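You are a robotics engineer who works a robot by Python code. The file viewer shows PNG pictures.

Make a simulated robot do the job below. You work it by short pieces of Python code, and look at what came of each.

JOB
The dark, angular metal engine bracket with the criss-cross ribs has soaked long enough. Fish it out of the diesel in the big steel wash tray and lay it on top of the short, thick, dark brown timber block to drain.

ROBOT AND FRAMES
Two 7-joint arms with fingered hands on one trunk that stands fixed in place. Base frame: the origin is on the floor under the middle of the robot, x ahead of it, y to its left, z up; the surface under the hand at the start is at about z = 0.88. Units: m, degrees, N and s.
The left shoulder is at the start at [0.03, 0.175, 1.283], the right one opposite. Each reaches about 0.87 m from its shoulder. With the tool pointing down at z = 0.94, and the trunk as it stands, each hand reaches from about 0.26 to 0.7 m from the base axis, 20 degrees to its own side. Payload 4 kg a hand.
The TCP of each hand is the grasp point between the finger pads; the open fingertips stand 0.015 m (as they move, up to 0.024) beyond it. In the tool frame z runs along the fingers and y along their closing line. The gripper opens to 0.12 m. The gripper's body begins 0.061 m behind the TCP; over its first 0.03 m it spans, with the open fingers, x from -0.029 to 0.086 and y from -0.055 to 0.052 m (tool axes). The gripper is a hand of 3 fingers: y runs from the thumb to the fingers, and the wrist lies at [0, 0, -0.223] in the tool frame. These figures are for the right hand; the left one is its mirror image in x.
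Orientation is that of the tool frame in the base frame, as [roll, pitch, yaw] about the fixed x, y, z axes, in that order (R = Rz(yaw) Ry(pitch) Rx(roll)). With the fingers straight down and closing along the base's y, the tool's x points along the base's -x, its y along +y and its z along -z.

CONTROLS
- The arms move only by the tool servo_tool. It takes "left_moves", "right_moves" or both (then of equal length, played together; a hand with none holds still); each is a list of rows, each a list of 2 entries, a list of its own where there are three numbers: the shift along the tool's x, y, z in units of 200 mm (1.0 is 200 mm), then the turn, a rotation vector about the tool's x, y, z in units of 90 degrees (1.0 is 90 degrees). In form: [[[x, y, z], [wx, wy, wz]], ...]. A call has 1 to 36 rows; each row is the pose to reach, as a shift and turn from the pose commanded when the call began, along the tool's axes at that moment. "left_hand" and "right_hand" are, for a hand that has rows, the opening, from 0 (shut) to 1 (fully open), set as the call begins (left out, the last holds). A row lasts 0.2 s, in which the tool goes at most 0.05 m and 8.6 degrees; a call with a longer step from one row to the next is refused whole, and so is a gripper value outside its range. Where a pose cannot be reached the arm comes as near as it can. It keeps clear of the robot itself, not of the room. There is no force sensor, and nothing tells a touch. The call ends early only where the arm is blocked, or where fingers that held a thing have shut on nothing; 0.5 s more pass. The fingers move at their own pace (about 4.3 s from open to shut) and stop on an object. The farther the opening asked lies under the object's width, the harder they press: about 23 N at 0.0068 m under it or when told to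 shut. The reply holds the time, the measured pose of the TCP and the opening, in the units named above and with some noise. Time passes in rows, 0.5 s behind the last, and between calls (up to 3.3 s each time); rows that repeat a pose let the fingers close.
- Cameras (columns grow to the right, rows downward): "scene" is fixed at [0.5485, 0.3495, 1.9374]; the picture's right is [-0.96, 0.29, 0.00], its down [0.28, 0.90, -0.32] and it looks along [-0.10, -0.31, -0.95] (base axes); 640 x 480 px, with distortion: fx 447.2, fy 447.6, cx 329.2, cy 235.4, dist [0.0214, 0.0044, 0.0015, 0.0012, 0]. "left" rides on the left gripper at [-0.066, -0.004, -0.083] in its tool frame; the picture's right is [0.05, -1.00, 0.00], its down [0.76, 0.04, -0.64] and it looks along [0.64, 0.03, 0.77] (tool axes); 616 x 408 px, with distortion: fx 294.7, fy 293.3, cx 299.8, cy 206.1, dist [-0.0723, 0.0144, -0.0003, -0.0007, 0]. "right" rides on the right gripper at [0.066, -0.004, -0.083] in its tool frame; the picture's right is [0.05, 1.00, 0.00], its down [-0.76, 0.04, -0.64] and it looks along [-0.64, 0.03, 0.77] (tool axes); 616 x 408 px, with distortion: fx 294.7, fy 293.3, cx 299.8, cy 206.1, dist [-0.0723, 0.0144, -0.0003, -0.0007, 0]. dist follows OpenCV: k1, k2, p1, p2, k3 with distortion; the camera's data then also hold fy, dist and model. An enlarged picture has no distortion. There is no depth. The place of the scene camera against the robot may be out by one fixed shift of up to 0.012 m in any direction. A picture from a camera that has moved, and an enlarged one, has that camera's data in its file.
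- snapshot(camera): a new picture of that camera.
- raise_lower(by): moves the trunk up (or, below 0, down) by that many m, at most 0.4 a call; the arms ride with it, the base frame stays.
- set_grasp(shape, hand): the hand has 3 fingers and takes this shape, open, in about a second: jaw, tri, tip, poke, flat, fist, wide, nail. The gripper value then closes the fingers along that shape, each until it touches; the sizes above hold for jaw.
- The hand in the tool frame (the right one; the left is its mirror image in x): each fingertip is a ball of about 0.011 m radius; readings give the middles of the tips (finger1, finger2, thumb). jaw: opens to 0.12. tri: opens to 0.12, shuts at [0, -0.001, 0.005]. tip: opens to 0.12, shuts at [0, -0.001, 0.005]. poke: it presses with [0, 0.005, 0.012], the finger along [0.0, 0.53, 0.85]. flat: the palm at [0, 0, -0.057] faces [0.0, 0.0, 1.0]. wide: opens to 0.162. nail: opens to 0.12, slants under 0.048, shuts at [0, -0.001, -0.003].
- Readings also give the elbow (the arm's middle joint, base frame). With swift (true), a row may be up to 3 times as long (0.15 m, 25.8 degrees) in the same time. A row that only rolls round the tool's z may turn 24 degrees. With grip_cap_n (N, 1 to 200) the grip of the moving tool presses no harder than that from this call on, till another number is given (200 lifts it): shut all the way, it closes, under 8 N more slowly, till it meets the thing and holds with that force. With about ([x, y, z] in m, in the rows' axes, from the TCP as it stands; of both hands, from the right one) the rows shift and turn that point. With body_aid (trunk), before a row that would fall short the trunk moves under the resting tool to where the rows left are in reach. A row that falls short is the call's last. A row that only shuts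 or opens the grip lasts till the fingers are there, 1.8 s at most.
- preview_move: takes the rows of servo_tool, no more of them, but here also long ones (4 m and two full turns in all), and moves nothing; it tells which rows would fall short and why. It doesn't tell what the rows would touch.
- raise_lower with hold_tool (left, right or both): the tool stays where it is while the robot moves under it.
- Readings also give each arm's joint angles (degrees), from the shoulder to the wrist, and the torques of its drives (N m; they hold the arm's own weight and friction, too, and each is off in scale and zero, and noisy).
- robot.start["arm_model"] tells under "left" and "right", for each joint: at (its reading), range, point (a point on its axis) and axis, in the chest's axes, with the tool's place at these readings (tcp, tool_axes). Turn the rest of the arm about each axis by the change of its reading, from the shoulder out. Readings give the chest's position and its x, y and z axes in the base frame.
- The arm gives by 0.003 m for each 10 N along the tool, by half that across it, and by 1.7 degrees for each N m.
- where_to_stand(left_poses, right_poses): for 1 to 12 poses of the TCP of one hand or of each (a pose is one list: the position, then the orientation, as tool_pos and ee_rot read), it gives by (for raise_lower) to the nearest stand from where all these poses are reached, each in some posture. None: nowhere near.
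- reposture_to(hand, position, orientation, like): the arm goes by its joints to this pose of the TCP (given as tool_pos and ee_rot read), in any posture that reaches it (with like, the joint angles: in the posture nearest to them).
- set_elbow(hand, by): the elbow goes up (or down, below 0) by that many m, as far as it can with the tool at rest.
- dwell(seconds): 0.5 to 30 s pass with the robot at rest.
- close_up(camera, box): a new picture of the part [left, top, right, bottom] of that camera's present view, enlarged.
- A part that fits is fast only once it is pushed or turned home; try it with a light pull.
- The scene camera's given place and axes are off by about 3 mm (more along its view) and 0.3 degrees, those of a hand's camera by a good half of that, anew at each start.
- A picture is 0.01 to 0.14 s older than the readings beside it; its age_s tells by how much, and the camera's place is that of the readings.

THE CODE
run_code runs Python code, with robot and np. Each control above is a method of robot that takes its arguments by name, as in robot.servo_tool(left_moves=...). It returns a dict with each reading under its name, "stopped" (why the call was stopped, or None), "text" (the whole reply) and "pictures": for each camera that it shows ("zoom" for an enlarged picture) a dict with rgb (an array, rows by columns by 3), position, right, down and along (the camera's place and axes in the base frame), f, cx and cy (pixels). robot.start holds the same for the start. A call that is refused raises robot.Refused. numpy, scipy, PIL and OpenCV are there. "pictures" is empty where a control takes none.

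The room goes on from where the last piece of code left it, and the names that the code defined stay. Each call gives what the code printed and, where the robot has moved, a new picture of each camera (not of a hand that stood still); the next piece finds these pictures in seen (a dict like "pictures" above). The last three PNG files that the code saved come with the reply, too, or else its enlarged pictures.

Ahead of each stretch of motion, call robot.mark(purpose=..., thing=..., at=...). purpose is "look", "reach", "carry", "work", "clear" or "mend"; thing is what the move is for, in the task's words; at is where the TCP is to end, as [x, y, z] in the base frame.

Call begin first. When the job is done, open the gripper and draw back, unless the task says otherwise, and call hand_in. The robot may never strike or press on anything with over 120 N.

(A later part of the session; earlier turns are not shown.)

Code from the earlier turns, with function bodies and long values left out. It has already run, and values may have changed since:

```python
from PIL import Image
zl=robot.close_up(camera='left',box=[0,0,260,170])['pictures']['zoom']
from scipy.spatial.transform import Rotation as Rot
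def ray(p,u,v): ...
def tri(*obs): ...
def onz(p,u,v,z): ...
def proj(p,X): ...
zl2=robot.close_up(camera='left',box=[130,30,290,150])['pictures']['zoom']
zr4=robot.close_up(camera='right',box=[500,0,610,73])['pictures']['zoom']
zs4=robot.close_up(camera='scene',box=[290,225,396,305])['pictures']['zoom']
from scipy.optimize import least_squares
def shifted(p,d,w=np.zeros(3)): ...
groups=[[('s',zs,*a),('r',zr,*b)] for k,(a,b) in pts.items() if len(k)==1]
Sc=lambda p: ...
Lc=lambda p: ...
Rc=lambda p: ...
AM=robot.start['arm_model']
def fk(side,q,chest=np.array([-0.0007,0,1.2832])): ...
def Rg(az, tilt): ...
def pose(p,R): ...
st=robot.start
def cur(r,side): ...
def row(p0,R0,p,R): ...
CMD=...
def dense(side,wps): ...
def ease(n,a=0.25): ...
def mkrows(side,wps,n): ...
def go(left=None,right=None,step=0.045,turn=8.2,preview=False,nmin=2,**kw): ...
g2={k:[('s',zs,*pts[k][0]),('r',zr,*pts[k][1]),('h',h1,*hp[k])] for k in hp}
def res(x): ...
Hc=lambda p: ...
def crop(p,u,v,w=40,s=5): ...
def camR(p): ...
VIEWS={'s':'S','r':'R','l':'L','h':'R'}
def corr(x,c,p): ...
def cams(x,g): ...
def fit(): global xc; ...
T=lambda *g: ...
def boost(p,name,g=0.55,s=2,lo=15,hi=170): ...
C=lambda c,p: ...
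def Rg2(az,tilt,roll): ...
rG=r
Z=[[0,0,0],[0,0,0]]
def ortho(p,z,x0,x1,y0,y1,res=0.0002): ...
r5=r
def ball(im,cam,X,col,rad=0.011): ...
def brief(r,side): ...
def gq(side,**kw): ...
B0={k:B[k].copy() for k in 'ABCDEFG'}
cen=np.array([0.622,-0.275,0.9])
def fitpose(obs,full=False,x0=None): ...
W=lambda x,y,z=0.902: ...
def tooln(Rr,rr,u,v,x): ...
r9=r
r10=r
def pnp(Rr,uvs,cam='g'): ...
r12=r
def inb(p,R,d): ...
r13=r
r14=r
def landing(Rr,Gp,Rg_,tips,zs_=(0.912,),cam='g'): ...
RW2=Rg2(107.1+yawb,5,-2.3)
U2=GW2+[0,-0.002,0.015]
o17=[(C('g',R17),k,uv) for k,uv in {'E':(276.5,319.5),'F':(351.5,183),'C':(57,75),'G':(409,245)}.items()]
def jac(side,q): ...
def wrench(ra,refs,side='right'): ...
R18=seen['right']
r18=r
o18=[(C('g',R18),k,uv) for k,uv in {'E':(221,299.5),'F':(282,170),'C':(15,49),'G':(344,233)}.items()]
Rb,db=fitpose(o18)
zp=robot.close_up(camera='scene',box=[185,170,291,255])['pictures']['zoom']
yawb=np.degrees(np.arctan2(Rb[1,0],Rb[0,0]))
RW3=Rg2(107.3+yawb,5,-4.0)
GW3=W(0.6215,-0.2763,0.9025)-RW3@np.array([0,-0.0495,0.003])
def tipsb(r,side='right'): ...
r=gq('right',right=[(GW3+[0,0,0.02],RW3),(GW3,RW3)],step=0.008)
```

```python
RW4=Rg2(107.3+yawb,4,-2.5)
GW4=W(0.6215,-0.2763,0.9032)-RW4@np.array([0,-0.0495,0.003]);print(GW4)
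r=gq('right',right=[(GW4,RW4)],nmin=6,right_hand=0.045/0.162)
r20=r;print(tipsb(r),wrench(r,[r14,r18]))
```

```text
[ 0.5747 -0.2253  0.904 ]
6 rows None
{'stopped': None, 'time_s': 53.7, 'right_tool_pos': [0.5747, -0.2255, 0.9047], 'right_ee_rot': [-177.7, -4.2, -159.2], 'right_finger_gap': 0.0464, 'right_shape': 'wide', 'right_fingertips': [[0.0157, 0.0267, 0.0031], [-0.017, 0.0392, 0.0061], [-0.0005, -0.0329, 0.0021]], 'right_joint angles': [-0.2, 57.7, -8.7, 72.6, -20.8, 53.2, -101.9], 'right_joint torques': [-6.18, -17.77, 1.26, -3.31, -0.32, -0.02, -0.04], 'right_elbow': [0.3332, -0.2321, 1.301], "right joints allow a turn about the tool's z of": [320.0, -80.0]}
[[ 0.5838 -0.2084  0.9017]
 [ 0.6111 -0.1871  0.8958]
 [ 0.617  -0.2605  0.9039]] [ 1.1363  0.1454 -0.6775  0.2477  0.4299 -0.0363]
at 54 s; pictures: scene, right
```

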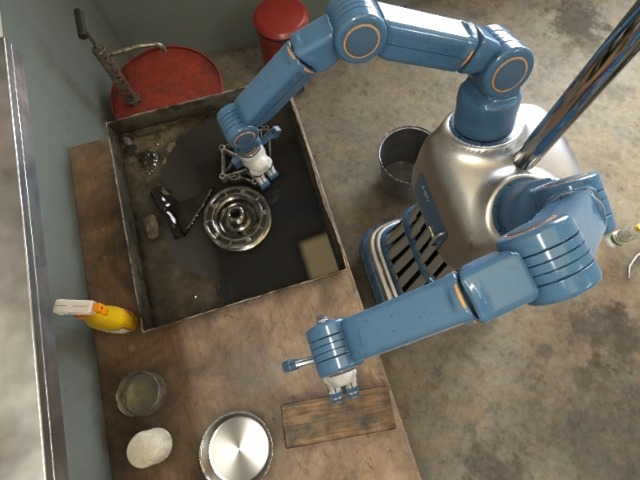

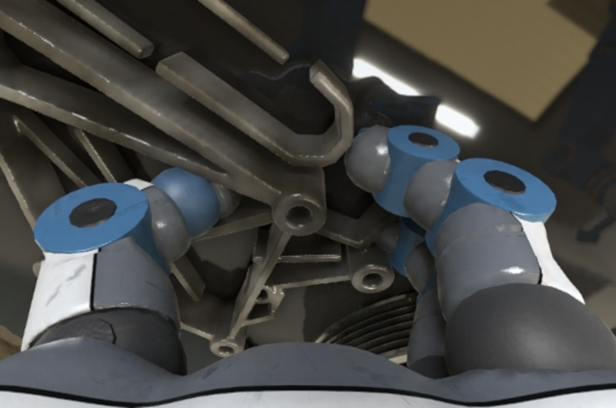

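```python
R20=seen['right']
o20=[(C('g',R20),k,uv) for k,uv in {'E':(225,350),'F':(299,217),'G':(372,282)}.items()]
Rb,db=fitpose(o20);print(tipsb(r20))
r=robot.servo_tool(right_moves=[Z]*2,right_hand=0.024/0.162);brief(r,'right');r21=r
print(wrench(r,[r14,r18]))
```

```text
shift [-0.0293  0.0095 -0.7399] rot [-0.      0.      3.2915] rms 0.8467455818527024
[[ 0.5831 -0.2135  0.9017]
 [ 0.6103 -0.192   0.8958]
 [ 0.6167 -0.2654  0.9039]]
{'stopped': None, 'time_s': 54.4, 'right_tool_pos': [0.5758, -0.2262, 0.9054], 'right_ee_rot': [-177.7, -4.2, -159.1], 'right_finger_gap': 0.0443, 'right_shape': 'wide', 'right_fingertips': [[0.0142, 0.0223, 0.0019], [-0.0174, 0.0412, 0.0056], [-0.001, -0.0307, 0.002]], 'right_joint angles': [-0.1, 57.7, -8.7, 72.5, -20.7, 53.3, -102.0], 'right_joint torques': [-5.68, -16.83, 2.02, -3.28, 0.1, 0.28, -0.09], 'right_elbow': [0.3332, -0.2321, 1.301], "right joints allow a turn about the tool's z of": [320.0, -80.0]}
[ 0.0622 -0.048   0.1238 -0.2159 -0.1723 -0.0215]
at 54 s; pictures: scene
```

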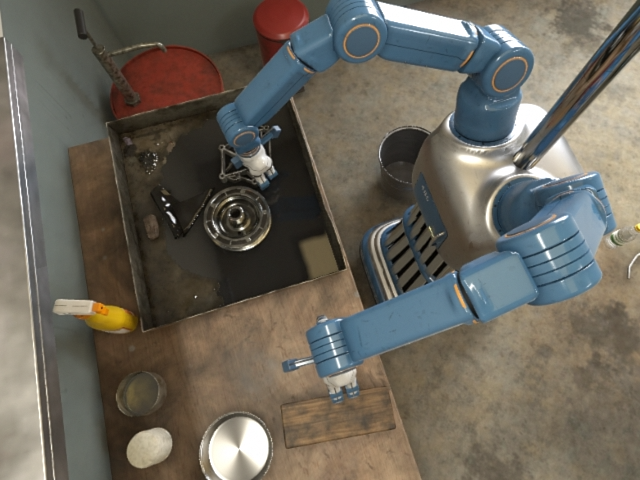

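```python
for i in range(2):
    r=robot.dwell(seconds=0.7);print(r['time_s'],r['right_finger_gap'],r['right_fingertips'],r['right_tool_pos'],r['right_joint torques'])
r22=r;R22=robot.snapshot(camera='right')['pictures']['right'];boost(R22,'b1.png',lo=5)
```

```text
55.1 0.0445 [[0.0142, 0.0206, 0.0009], [-0.0174, 0.0412, 0.0056], [-0.001, -0.0307, 0.002]] [0.5757, -0.226, 0.9054] [-6.45, -16.44, 2.24, -2.81, 0.05, 0.23, -0.05]
55.8 0.0445 [[0.0142, 0.0206, 0.0009], [-0.0174, 0.0412, 0.0056], [-0.001, -0.0307, 0.002]] [0.5757, -0.226, 0.9054] [-6.46, -16.27, 1.95, -3.09, 0.0, 0.23, -0.07]
at 56 s; pictures: scene, b1.png
```

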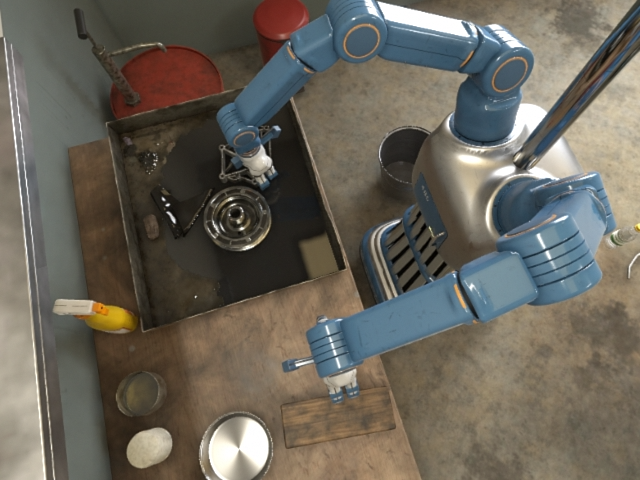

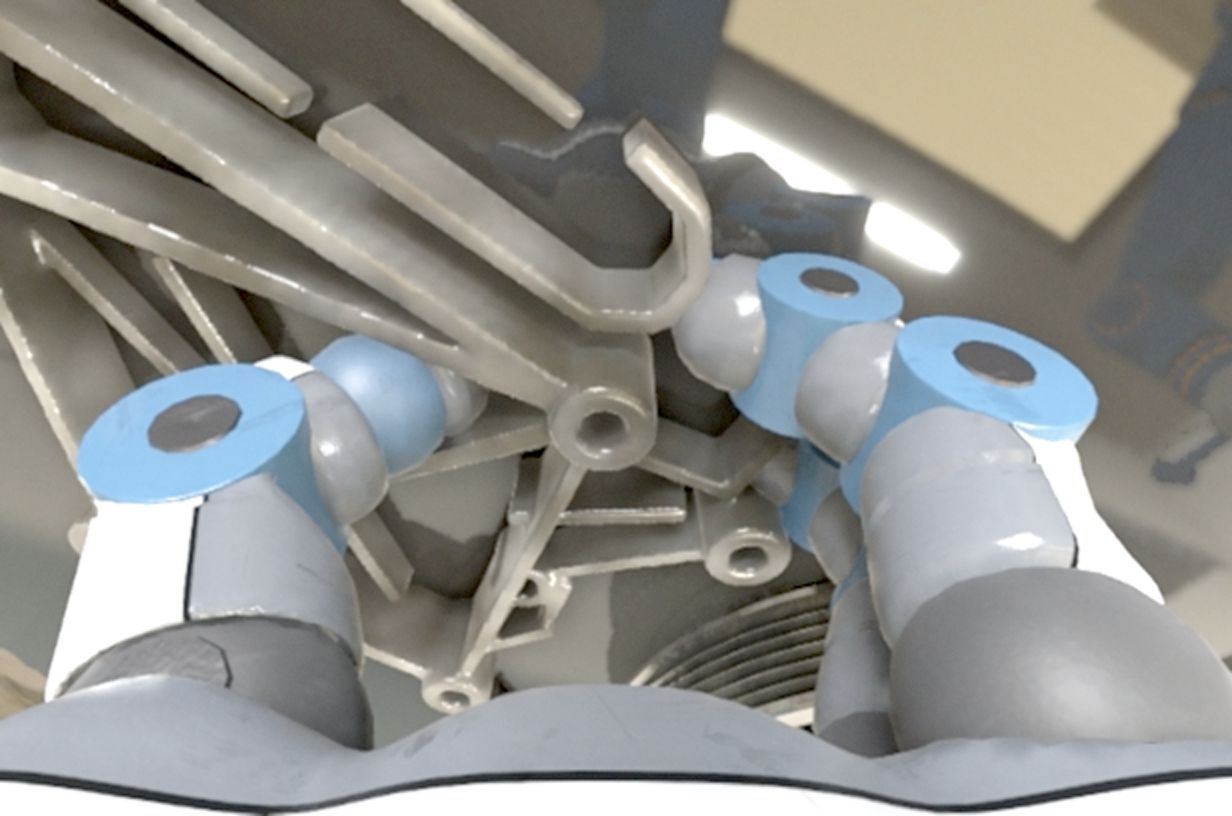

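```python
U3=GW4+[-0.001,-0.003,0.009]
robot.mark(purpose='carry',thing='engine bracket',at=[float(v) for v in U3])
r=gq('right',right=[(U3,RW4)],step=0.003)
r23=r;print(wrench(r,[r14,r18]))
```

```text
5 rows None
{'stopped': None, 'time_s': 57.4, 'right_tool_pos': [0.5743, -0.2289, 0.9136], 'right_ee_rot': [-177.9, -4.2, -159.2], 'right_finger_gap': 0.044, 'right_shape': 'wide', 'right_fingertips': [[0.0142, 0.0206, 0.0009], [-0.0174, 0.0412, 0.0056], [-0.001, -0.0307, 0.002]], 'right_joint angles': [-0.1, 56.5, -8.5, 73.0, -20.7, 54.1, -102.3], 'right_joint torques': [-7.36, -19.74, 1.82, -4.27, -0.38, 0.25, -0.06], 'right_elbow': [0.3282, -0.2341, 1.3051], "right joints allow a turn about the tool's z of": [320.0, -80.0]}
[ 1.1082 -0.6224 -5.3055  0.4371  0.2287 -0.056 ]
at 57 s; pictures: scene, right
```

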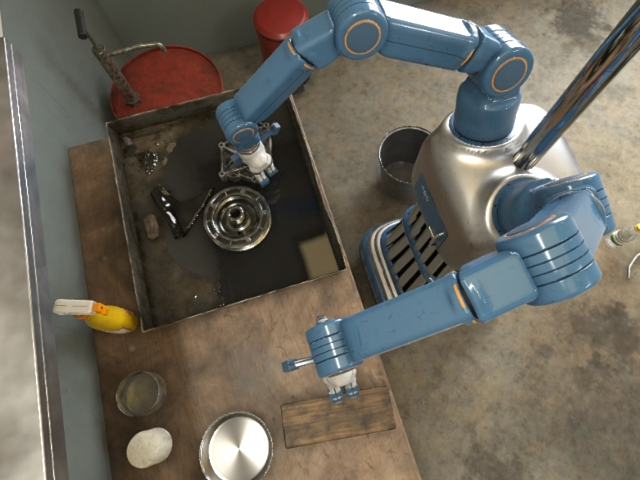

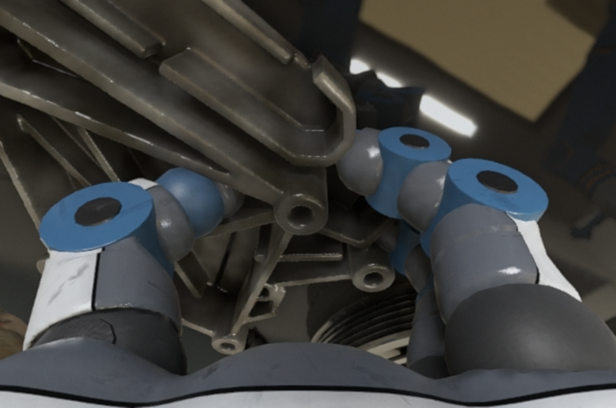

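```python
R23=seen['right']
CMD['left']=(np.array([0.5343,0.2927,1.0495]),CMD['left'][1])
U4=np.array([0.562,-0.215,0.995]);LW=np.array([0.53,0.48,1.06]);RLW=Rg2(140,0,0)
robot.mark(purpose='carry',thing='engine bracket',at=[float(v) for v in U4])
r=gq('right left',right=[(U3+[-0.002,0,0.04],RW4),(U4,RW4)],left=[(LW,RLW)],nmin=12,left_hand=0.625)
r24=r
```

```text
12 rows None
{'stopped': None, 'time_s': 61.1, 'right_tool_pos': [0.5631, -0.2152, 0.9948], 'right_ee_rot': [-177.7, -4.2, -159.2], 'right_finger_gap': 0.0441, 'right_shape': 'wide', 'right_fingertips': [[0.0142, 0.0206, 0.0009], [-0.0174, 0.0412, 0.0056], [-0.001, -0.0307, 0.002]], 'right_joint angles': [-4.2, 47.2, -7.9, 76.6, -20.7, 61.0, -100.8], 'right_joint torques': [-6.45, -18.22, 2.21, -4.62, -0.33, 0.21, -0.07], 'right_elbow': [0.3, -0.2291, 1.3545], "right joints allow a turn about the tool's z of": [320.0, -80.0]}
{'stopped': None, 'time_s': 61.1, 'left_tool_pos': [0.5305, 0.4811, 1.0597], 'left_ee_rot': [-179.9, -0.2, -130.3], 'left_finger_gap': 0.0753, 'left_shape': 'jaw', 'left_fingertips': [[-0.0151, 0.0486, 0.0049], [0.0152, 0.0481, 0.0051], [0.0003, -0.0496, 0.0052]], 'left_joint angles': [17.2, 42.6, -19.0, 56.3, -4.6, 72.6, 110.6], 'left_joint torques': [-6.49, -16.33, 1.19, -5.91, 0.08, -0.01, -0.03], 'left_elbow': [0.2659, 0.3283, 1.3437], "left joints allow a turn about the tool's z of": [300.0, -70.0]}
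at 61 s; pictures: scene, right, left
```

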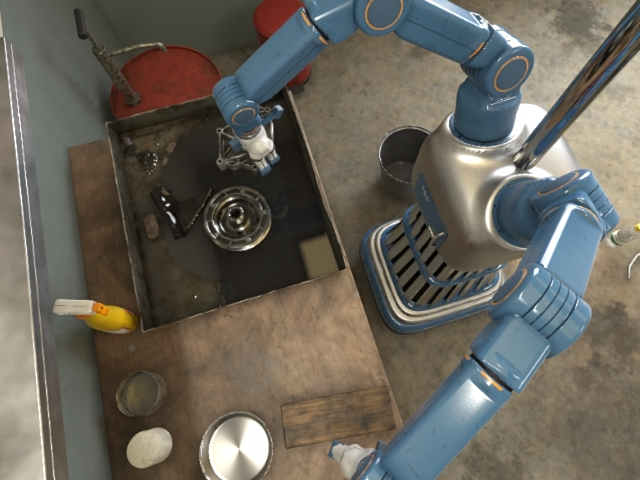

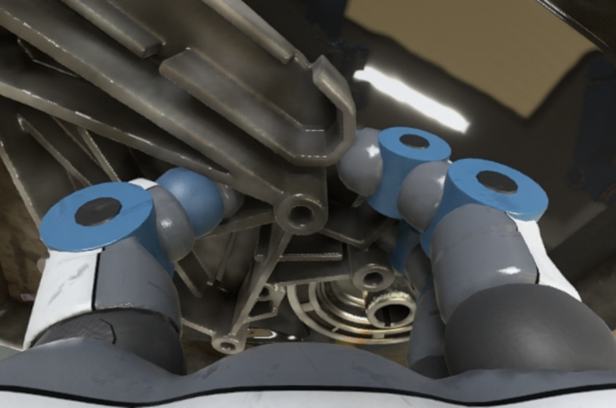

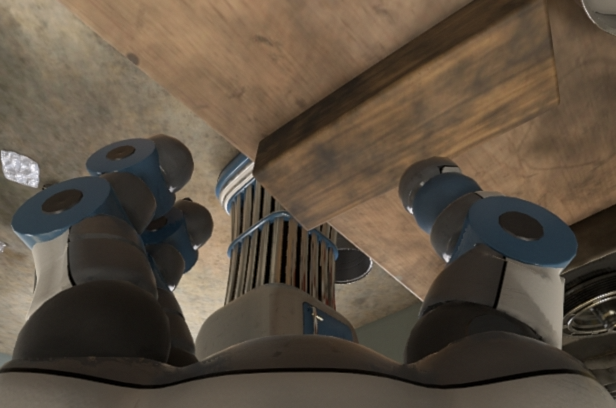

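```python
R24=seen['right'];L2=seen['left']
zb2=robot.close_up(camera='scene',box=[265,365,415,477])['pictures']['zoom']
zl4=robot.close_up(camera='left',box=[230,0,600,245])['pictures']['zoom']
zs24=robot.close_up(camera='scene',box=[195,90,315,180])['pictures']['zoom']
boost(zb2,'b1.png',s=2,hi=255,g=.8);boost(zl4,'b2.png',s=2,hi=200,g=.7);boost(zs24,'b3.png',s=2,hi=255,g=.7)
```

```text
at 61 s; pictures: b1.png, b2.png, b3.png
```

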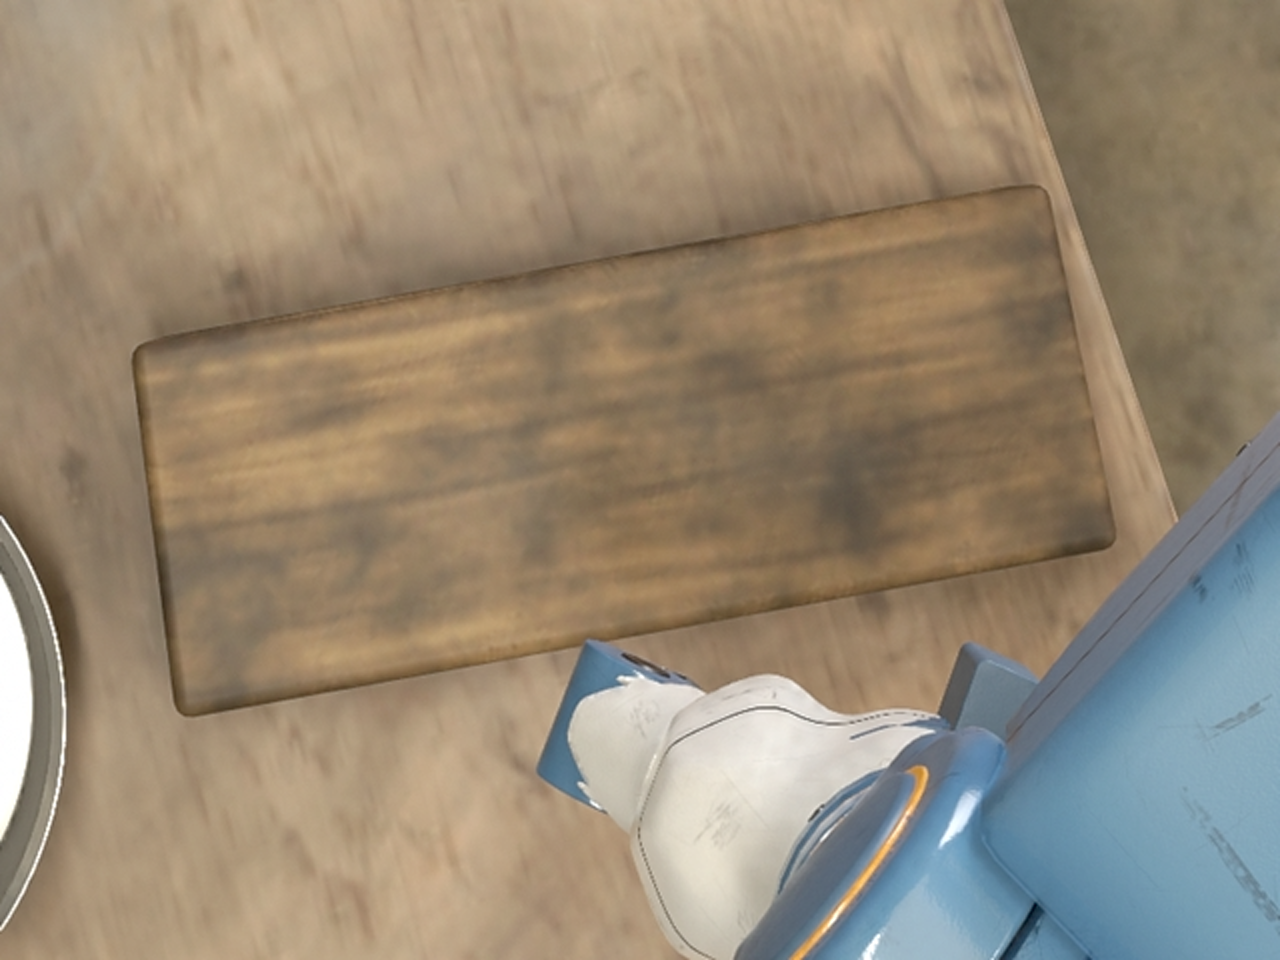

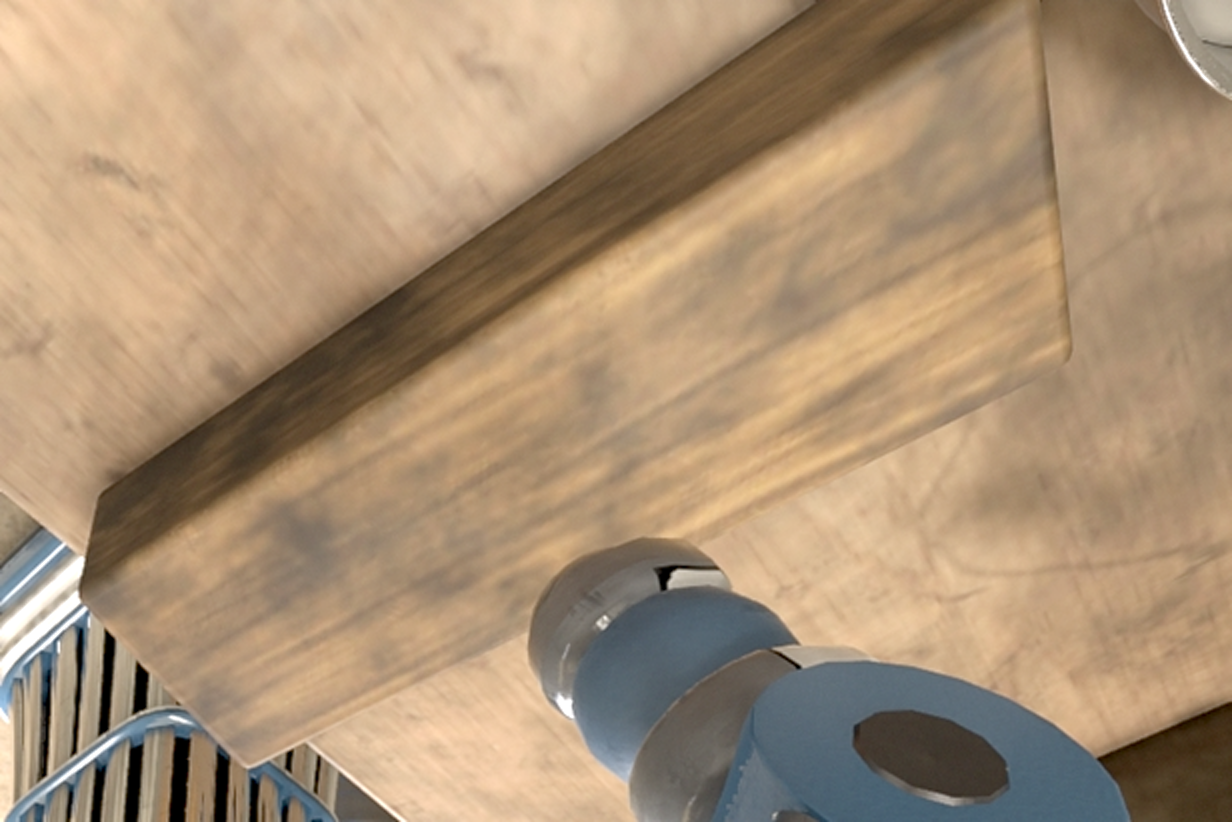

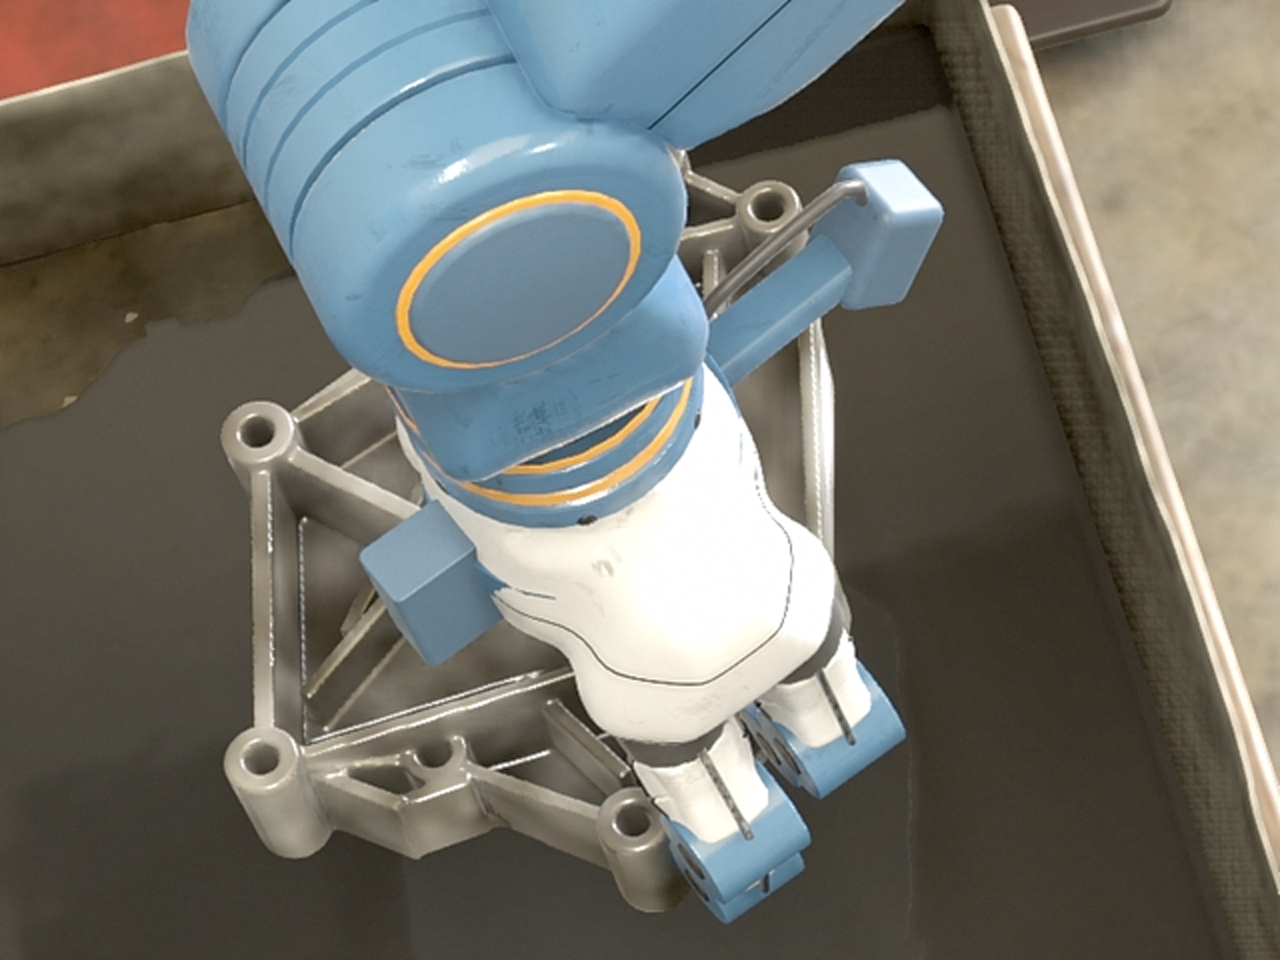

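```python
VIEWS['m']='L'
blk=[[('s',zb2,1047/2,183/2),('m',zl4,248/2,767/2),('l',zl2,399,385)],[('s',zb2,1116/2,548/2),('m',zl4,80/2,597/2),('l',zl2,169,368)],[('s',zb2,132/2,345/2),('m',zl4,1071/2,360/2)]]
allg=list(g2.values())+[groups[7]]+blk
fit()
for k,g in g2.items(): print(k,T(*g)[0]-B0[k])
for g in blk:print(T(*g))
print('4th',onz(C('s',zb2),177/2,718/2,0.933))
for z in(.872,.876,.88):print(z,onz(C('m',zl4),50,246,z))
print('bench marks',T(('s',zb2,875/2,602/2),('m',zl4,230/2,375/2)),T(('s',zb2,235/2,280/2),('m',zl4,1030/2,500/2)),T(('l',zl,292,172),('m',zl4,108/2,170/2)),T(('r',zr4,410,38),('s',zs4,401,414)))
o24=[(C('g',R24),k,uv) for k,uv in {'E':(227,347.5),'F':(300,216),'G':(373,280)}.items()]+[(C('s',zs24),k,np.array(uv)/2) for k,uv in {'B':(768,208),'D':(256,432),'E':(260,759),'G':(632,819)}.items()]
Rb,db=fitpose(o24,True)
p,Rm=cur(r24,'right');HR=(Rm.T@Rb,Rm.T@(db-p))
print('TCP in bracket',Rb.T@(p-db))
cs=inb(C('s',zs24),Rb,db)
for z in(.875,.88,.885,.89):print(z,'E foot',onz(cs,298/2,858/2,z),'G foot',onz(cs,655/2,911/2,z))
RS=Rg2(155,4,-2.5);PS=np.array([0.468,0.252,0.8985])
for k,v in B0.items():print(k,PS+RS@(HR[0]@v+HR[1]))
print('com',PS+RS@(HR[0]@cen+HR[1]))
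wp=[(np.array([0.535,-0.02,1.0]),Rg2(128,4,-2.5)),(np.array([0.482,0.20,0.998]),Rg2(150,4,-2.5)),(PS+[0,0,0.075],RS),(PS,RS)]
go(right=wp,preview=True,step=0.03);
```

```text
[[-0.0078  0.0019  0.0047  0.0022 -0.0038  0.0037]
 [ 0.      0.0012  0.0034  0.0001  0.0011  0.0019]
 [ 0.0007  0.0001 -0.0016 -0.0008  0.0008 -0.0009]
 [ 0.0001 -0.     -0.     -0.0002 -0.0002 -0.0001]
 [ 0.0001  0.     -0.0001  0.0001  0.0001 -0.0001]
 [-0.0002 -0.0002  0.0002 -0.0001  0.0004  0.0004]
 [ 0.0001 -0.0002 -0.0002 -0.0001 -0.0001  0.0006]
 [-0.0001  0.0002  0.0002  0.     -0.0001 -0.0006]
 [ 0.      0.0003 -0.0001  0.0003 -0.0001 -0.0002]] 13.978254915414945
A [-0.0002  0.0001  0.0004]
B [-0.0001  0.0001  0.0004]
C [-0.0003  0.      0.0004]
D [-0.0005 -0.0002  0.0005]
E [-0.0005 -0.0003  0.0007]
F [-0.0001 -0.0002  0.0005]
G [-0.0001 -0.0003  0.0007]
(array([0.4406, 0.3726, 0.9368]), [0.0004, 0.0001, 0.0004])
(array([0.4529, 0.4543, 0.9392]), [0.0005, 0.0003, 0.0003])
(array([0.6656, 0.3412, 0.937 ]), [0.0, 0.0])
4th [0.6777 0.4244 0.933 ]
0.872 [0.4487 0.4525 0.872 ]
0.876 [0.4506 0.4536 0.876 ]
0.88 [0.4525 0.4547 0.88  ]
bench marks (array([0.5093, 0.4547, 0.8824]), [0.0002, 0.0002]) (array([0.6379, 0.3353, 0.9631]), [0.0024, 0.0024]) (array([0.5222, 0.5141, 0.8781]), [0.0003, 0.0003]) (array([0.4351, 0.1588, 0.8831]), [0.0001, 0.0001])
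shift [-0.0422  0.02    0.09  ] rot [0.9524 1.0283 3.8682] rms 0.5596140521275162
TCP in bracket [ 0.608  -0.2341  0.9038]
0.875 E foot [ 0.7022 -0.2343  0.875 ] G foot [ 0.6311 -0.1912  0.875 ]
0.88 E foot [ 0.7018 -0.2313  0.88  ] G foot [ 0.631  -0.1884  0.88  ]
0.885 E foot [ 0.7014 -0.2283  0.885 ] G foot [ 0.631  -0.1856  0.885 ]
0.89 E foot [ 0.701  -0.2253  0.89  ] G foot [ 0.631  -0.1829  0.89  ]
A [0.5334 0.1429 0.9035]
B [0.5051 0.1416 0.9002]
C [0.5418 0.1772 0.9032]
D [0.5767 0.2468 0.9058]
E [0.5316 0.3183 0.9102]
F [0.4662 0.2527 0.9117]
G [0.4522 0.2945 0.9076]
com [0.5077 0.235  0.8939]
29 rows; PREVIEW ONLY: every row is in reach
right fingertips at the last pose, as now bent (base frame): [[0.444, 0.248, 0.898], [0.44, 0.283, 0.891], [0.497, 0.238, 0.898]]
at 61 s; pictures: scene
```

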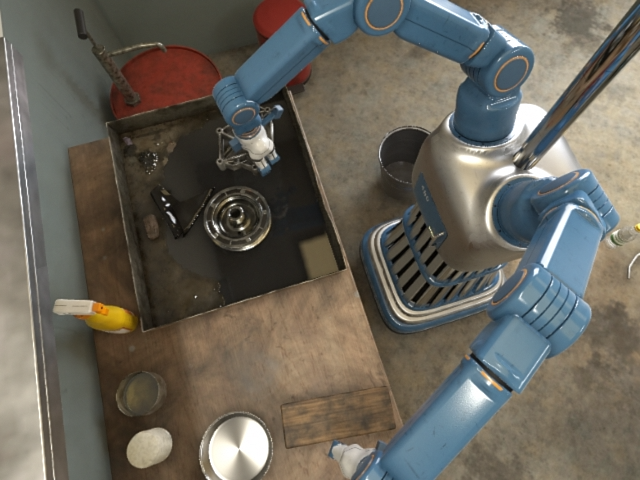

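```python
PS=np.array([0.470,0.254,0.8995])
wp=[(np.array([0.535,-0.02,1.0]),Rg2(128,4,-2.5)),(np.array([0.482,0.205,0.998]),Rg2(150,4,-2.5)),(PS+[0,0,0.075],RS),(PS,RS)]
robot.mark(purpose='carry',thing='engine bracket',at=[float(v) for v in PS])
r=gq('right',right=wp,step=0.03);r25=r
```

```text
29 rows None
{'stopped': None, 'time_s': 67.2, 'right_tool_pos': [0.4709, 0.254, 0.9012], 'right_ee_rot': [-177.5, -3.9, -115.2], 'right_finger_gap': 0.0438, 'right_shape': 'wide', 'right_fingertips': [[0.0142, 0.0206, 0.0009], [-0.0174, 0.0412, 0.0056], [-0.001, -0.0307, 0.002]], 'right_joint angles': [-40.8, 88.6, 6.0, 39.8, -26.1, 70.5, -100.2], 'right_joint torques': [-5.89, -21.52, 1.64, -4.22, -0.23, 0.27, -0.04], 'right_elbow': [0.2797, 0.0396, 1.2117], "right joints allow a turn about the tool's z of": [290.0, -80.0]}
at 67 s; pictures: scene, right
```

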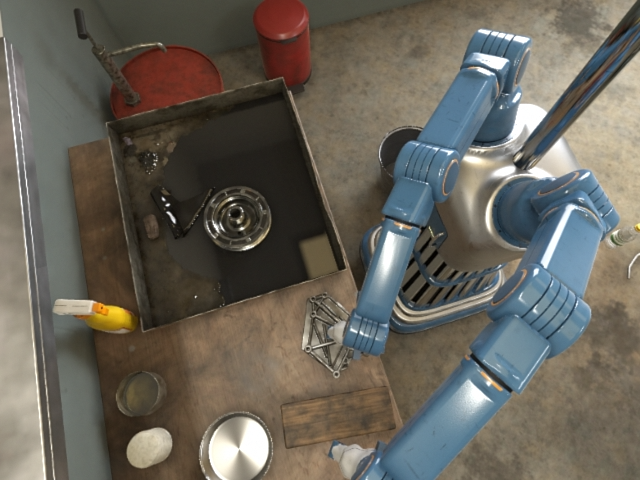

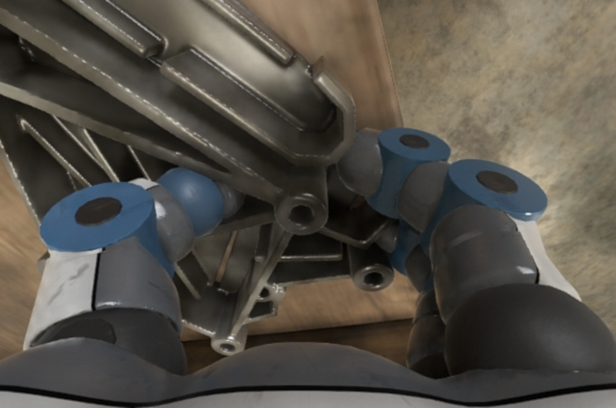

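```python
def chain(side,q):
    m=AM[side];R=np.eye(3);t_=np.zeros(3);ax=[];P=[]
    for i in range(7):
        a=np.array(m['axis'][i]);a/=np.linalg.norm(a);p=np.array(m['point'][i]);P.append(R@p+t_);ax.append(R@a)
        Ri=Rot.from_rotvec(a*np.radians(q[i]-m['at'][i])).as_matrix();t_=R@(p-Ri@p)+t_;R=R@Ri
    return ax,P,R@np.array(m['tcp'])+t_
def feats(side,q):
    ax,P,e=chain(side,q);up=np.array([0,0,1.])
    f=lambda X,nj:np.array([ax[j]@np.cross(X-P[j],up) if j<nj else 0 for j in range(4)])
    return np.column_stack([f(P[3],3),f(P[5],4),f(e,4)])
def gravfit(side,rs):
    A=np.vstack([np.hstack([feats(side,x[side+'_joint angles']),np.eye(4)]) for x in rs]);b=np.concatenate([x[side+'_joint torques'][:4] for x in rs])
    A2=np.vstack([A,np.diag([0,0,.05,1,1,1,1])*0.7]);b2=np.r_[b,np.zeros(7)]
    w=np.linalg.lstsq(A2,b2,rcond=None)[0];print('grav',w,'rms',np.std(A@w-b));return w
def load(side,x,w):
    F=feats(side,x[side+'_joint angles']);d=np.array(x[side+'_joint torques'][:4])-np.hstack([F,np.eye(4)])@w
    return round(float(F[:,2]@d/(F[:,2]@F[:,2])),2)
wR=gravfit('right',[st,rG,r5,r9,r10,r13,r14,r18])
print([load('right',x,wR) for x in(st,rG,r5,r9,r14,r18,r12,r23,r24,r25)])
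```

```text
grav [31.1268 14.9439  0.5476  0.0672 -0.2635  0.043   0.4367] rms 0.2511195671222692
[0.48, -0.14, 0.06, -0.22, -0.44, 0.48, 4.53, 5.22, 4.65, 3.18]
at 67 s; pictures: none, as the robot has not moved
```

```python
PS=PS-[0,0,0.003]
robot.mark(purpose='carry',thing='engine bracket',at=[float(v) for v in PS])
r=gq('right',right=[(PS,RS)],nmin=2);r26=r;print('load',load('right',r,wR))
```

```text
2 rows None
{'stopped': None, 'time_s': 67.8, 'right_tool_pos': [0.471, 0.2543, 0.9009], 'right_ee_rot': [-177.4, -3.7, -115.2], 'right_finger_gap': 0.0438, 'right_shape': 'wide', 'right_fingertips': [[0.0142, 0.0206, 0.0009], [-0.0174, 0.0412, 0.0056], [-0.001, -0.0307, 0.002]], 'right_joint angles': [-40.8, 88.8, 6.0, 39.6, -26.2, 70.5, -100.2], 'right_joint torques': [-4.46, -17.48, 1.61, -3.39, -0.17, -0.14, -0.12], 'right_elbow': [0.2829, 0.041, 1.2104], "right joints allow a turn about the tool's z of": [290.0, -80.0]}
load -3.15
at 68 s; pictures: scene
```

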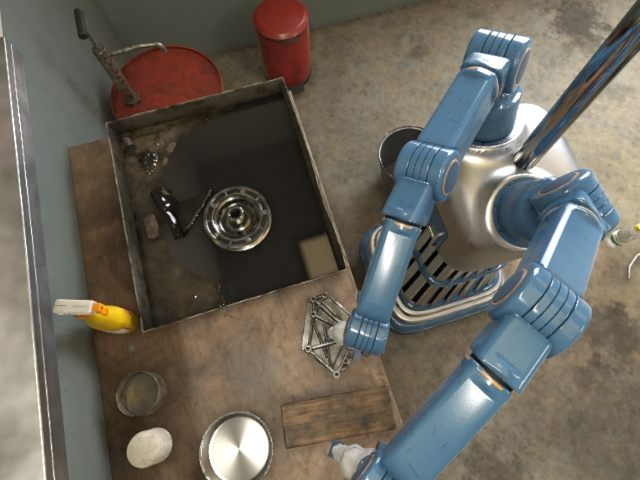

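```python
RET=np.array([0.49,-0.12,1.07])
robot.mark(purpose='clear',thing='engine bracket',at=[float(v) for v in RET])
P2=PS+[0,0,0.004]+RS@np.array([0,0.002,0])
r=gq('right',right=[(P2,RS)],nmin=4,right_hand=0.070/0.162);r27=r;print('load',load('right',r,wR))
R27=robot.snapshot(camera='right')['pictures']['right']
zs27=robot.close_up(camera='scene',box=[275,285,405,383])['pictures']['zoom']
boost(zs27,'b3.png',s=2,hi=255,g=.8);boost(R27,'b1.png',lo=5)
```

```text
4 rows None
{'stopped': None, 'time_s': 69.5, 'right_tool_pos': [0.4681, 0.2547, 0.9007], 'right_ee_rot': [-177.6, -4.1, -115.1], 'right_finger_gap': 0.0706, 'right_shape': 'wide', 'right_fingertips': [[0.0147, 0.0451, 0.0048], [-0.0145, 0.0479, 0.0041], [-0.0002, -0.0477, 0.003]], 'right_joint angles': [-40.9, 88.9, 6.1, 39.3, -26.0, 71.1, -100.3], 'right_joint torques': [-5.18, -19.89, 1.75, -3.65, -0.03, 0.22, -0.03], 'right_elbow': [0.2802, 0.0425, 1.2124], "right joints allow a turn about the tool's z of": [290.0, -80.0]}
load 0.44
at 70 s; pictures: scene, right, b3.png, b1.png
```

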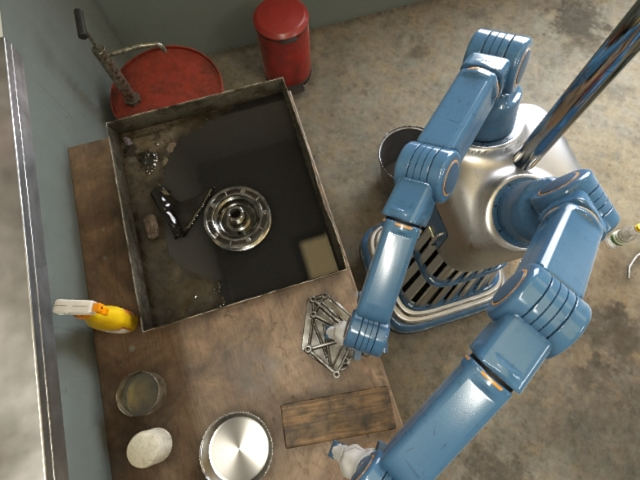

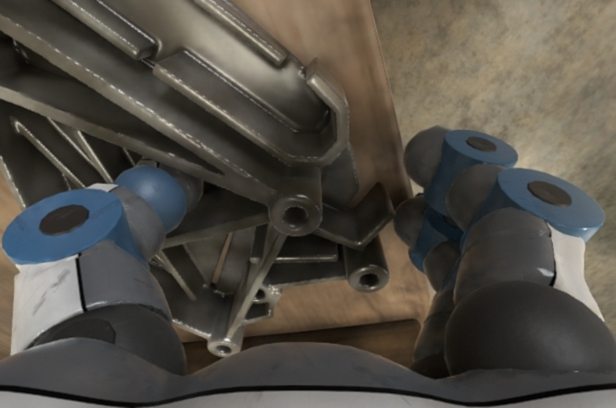

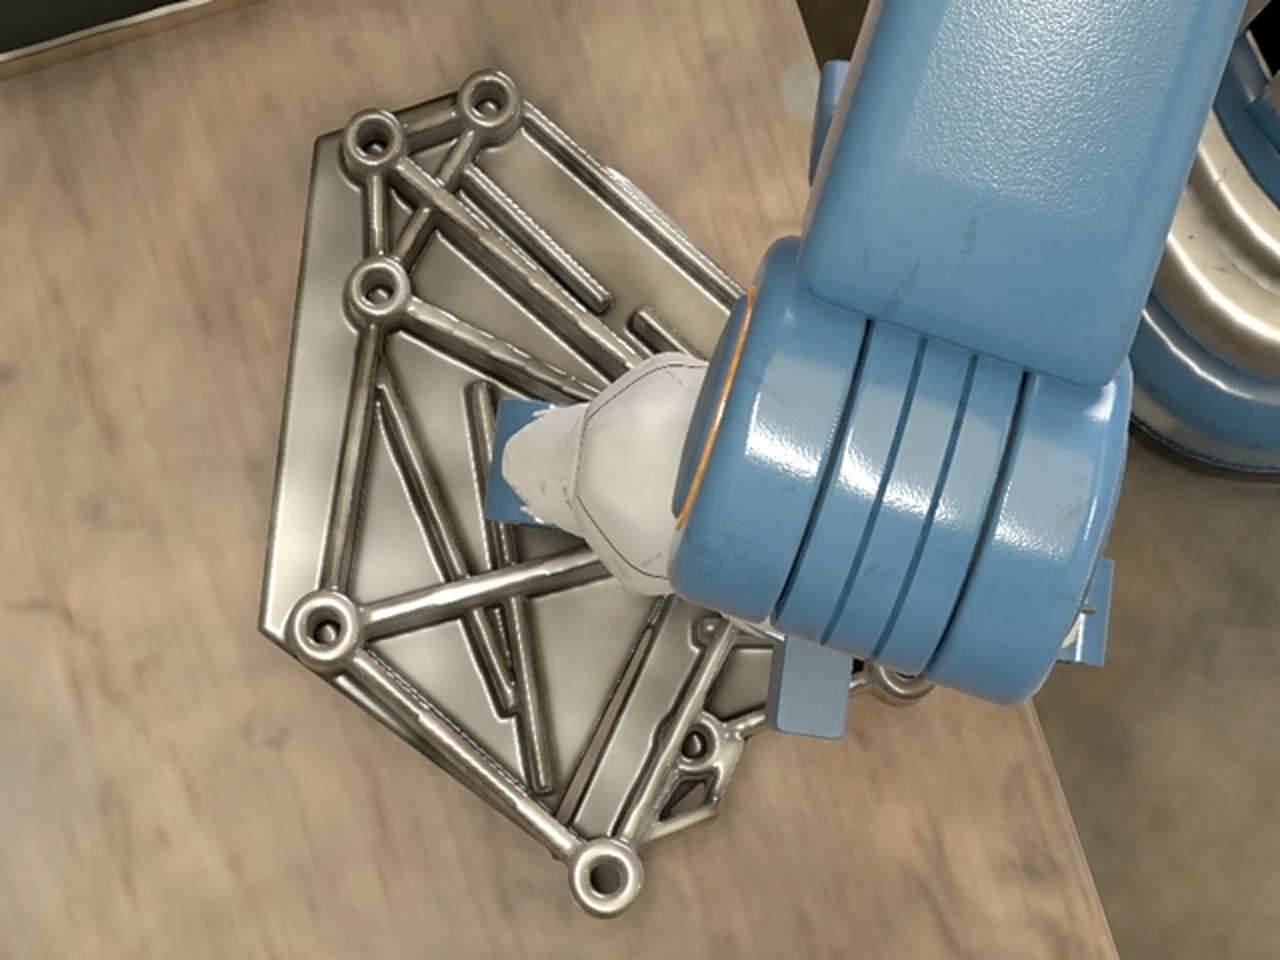

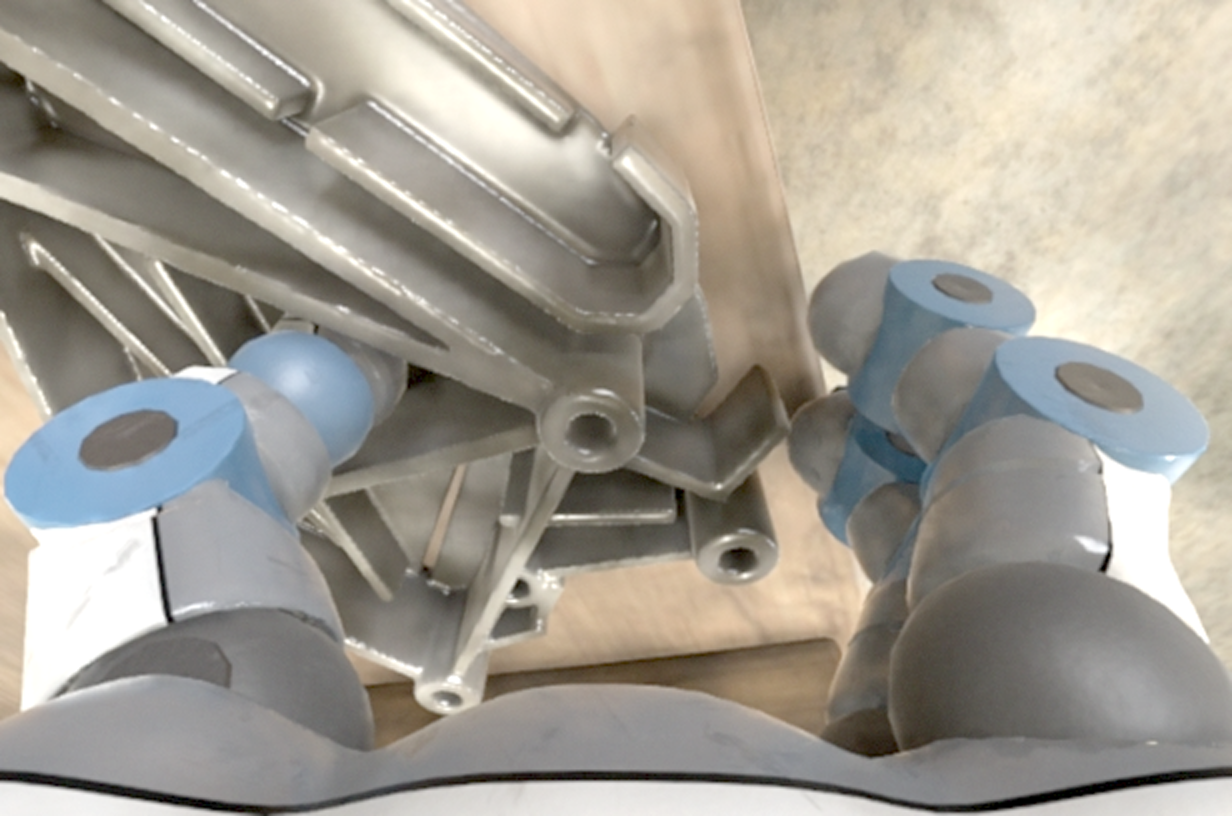

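```python
o27=[(C('g',R27),k,np.array(uv)/2) for k,uv in {'E':(446,698),'F':(591,433),'G':(738,560)}.items()]
s27=[(C('s',zs27),k,np.array(uv)/2) for k,uv in {'A':(372,138),'B':(488,98),'C':(377,288),'D':(324,625),'E':(606,877)}.items()]
x0=np.array([-0.11,0.51,0,0,0,0.83])
fitpose(s27,True,x0);Rb,db=fitpose(o27+s27,True,x0);print(tipsb(r27))
yawb=np.degrees(np.arctan2(Rb[1,0],Rb[0,0]))
RL=Rg2(107.3+yawb,4,-2.5)
GL=W(0.6215,-0.2763,0.9032)-RL@np.array([0,-0.0495,0.003]);print(GL,yawb)
robot.mark(purpose='clear',thing='engine bracket',at=[float(v) for v in RET])
r=gq('right',right=[(P2+[0,0,0.035],RS),(P2+[0,-0.01,0.075],RS),(np.array([0.475,0.15,1.04]),Rg2(148,3,-2)),(RET,Rg2(120,0,0))],step=0.045)
robot.mark(purpose='reach',thing='engine bracket',at=[float(v) for v in GL])
r=gq('left',left=[(np.array([0.485,0.32,1.015]),Rg2(150,3,-2)),(GL+[0,0,0.042],RL)],step=0.04)
```

```text
shift [-0.1107  0.5095 -0.0094] rot [ 0.4749  3.7022 48.0618] rms 0.5096663220743957
shift [-0.1101  0.5108 -0.0026] rot [ 0.163   0.8755 47.819 ] rms 0.7226062275834733
[[ 0.5789 -0.1915  0.8965]
 [ 0.606  -0.1802  0.8952]
 [ 0.6207 -0.2755  0.9023]]
[0.4677 0.2557 0.9014] 47.82300752897507
16 rows None
{'stopped': None, 'time_s': 73.2, 'right_tool_pos': [0.4908, -0.1221, 1.0697], 'right_ee_rot': [179.8, 0.2, -150.2], 'right_finger_gap': 0.0701, 'right_shape': 'wide', 'right_fingertips': [[0.0147, 0.0451, 0.0048], [-0.0146, 0.0462, 0.0044], [-0.0002, -0.0477, 0.003]], 'right_joint angles': [-16.2, 31.6, -6.2, 96.4, -19.5, 57.4, -97.7], 'right_joint torques': [-4.98, -12.17, 2.63, -3.73, -0.07, 0.23, -0.04], 'right_elbow': [0.2279, -0.2138, 1.4289], "right joints allow a turn about the tool's z of": [330.0, -90.0]}
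10 rows None
{'stopped': None, 'time_s': 75.5, 'left_tool_pos': [0.4675, 0.2543, 0.944], 'left_ee_rot': [-177.7, -4.1, -115.2], 'left_finger_gap': 0.0757, 'left_shape': 'jaw', 'left_fingertips': [[-0.0151, 0.0486, 0.0049], [0.0152, 0.0481, 0.0051], [0.0003, -0.0496, 0.0052]], 'left_joint angles': [-4.0, 37.0, -20.8, 105.2, -4.3, 35.9, 145.8], 'left_joint torques': [-5.34, -13.48, 0.99, -3.51, 0.03, 0.06, -0.07], 'left_elbow': [0.2579, 0.2568, 1.3945], "left joints allow a turn about the tool's z of": [360.0, -80.0]}
at 76 s; pictures: scene, right, left
```

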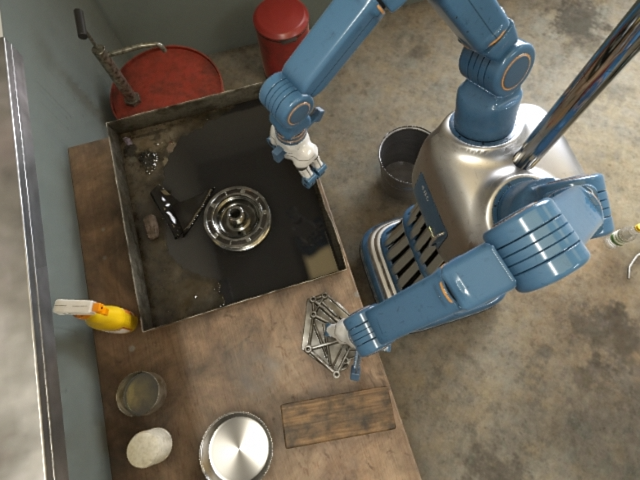

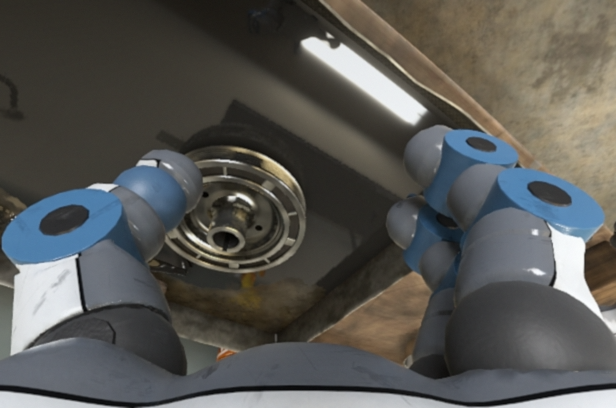

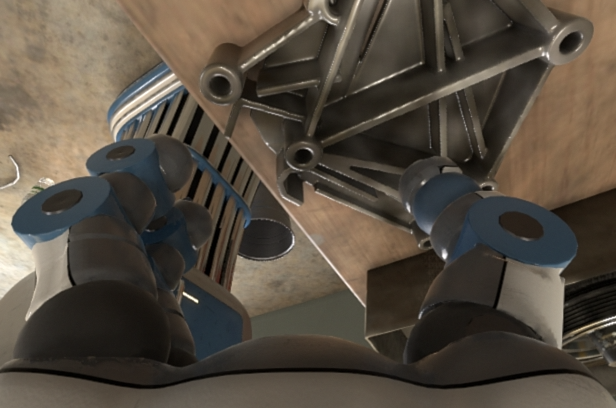

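```python
L3=seen['left'];r28=r
Rb27,db27=Rb,db
o28=[(C('m',L3),k,uv) for k,uv in {'D':(571,43),'F':(303,157),'G':(218.5,86),'C':(486,188)}.items()]
print([proj(p,W(*B0[k]))-uv for p,k,uv in o28])
fitpose(o28,True,x0)
# keep the tilt, fit shift and yaw only
def refit(obs,R0_,d0):
    c0=R0_@cen+d0
    def TT(x):
        Q=Rot.from_rotvec([0,0,x[3]]).as_matrix();return Q@R0_,Q@(d0-c0)+c0+x[:3]
    so=least_squares(lambda x:np.concatenate([proj(p,TT(x)[0]@B0[k]+TT(x)[1])-uv for p,k,uv in obs]),np.zeros(4));print(so.x,so.fun);return TT(so.x)
Rb,db=refit(o28,Rb27,db27)
landing(L3,GL,RL,r['left_fingertips'],(0.910,),'m')
p,Rm=cur(r,'left');im=np.array(Image.open('g.png'))
for tp in r['left_fingertips']: ball(im,C('m',L3),p+Rm@tp,(255,0,0))
Image.fromarray(im).save('g.png')
```

```text
[array([-0.1049, -3.1505]), array([ 0.0822, -1.9114]), array([-0.3662, -2.1387]), array([0.2993, 3.1803])]
shift [-0.1101  0.5105 -0.0034] rot [ 1.494  -0.8298 48.0527] rms 0.9048784413294404
[-0.0001 -0.0007 -0.0002  0.0031] [-1.1057 -1.8732  0.5371 -0.647   0.4728  0.0064  0.2646  3.5866]
world [0.4301 0.2893 0.8933] bracket [ 0.6076 -0.1781  0.8952]
world [0.4177 0.2617 0.8953] bracket [ 0.5788 -0.1874  0.8968]
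world [0.5126 0.2341 0.8984] bracket [ 0.6217 -0.2763  0.9012]
at 76 s; pictures: g.png
```

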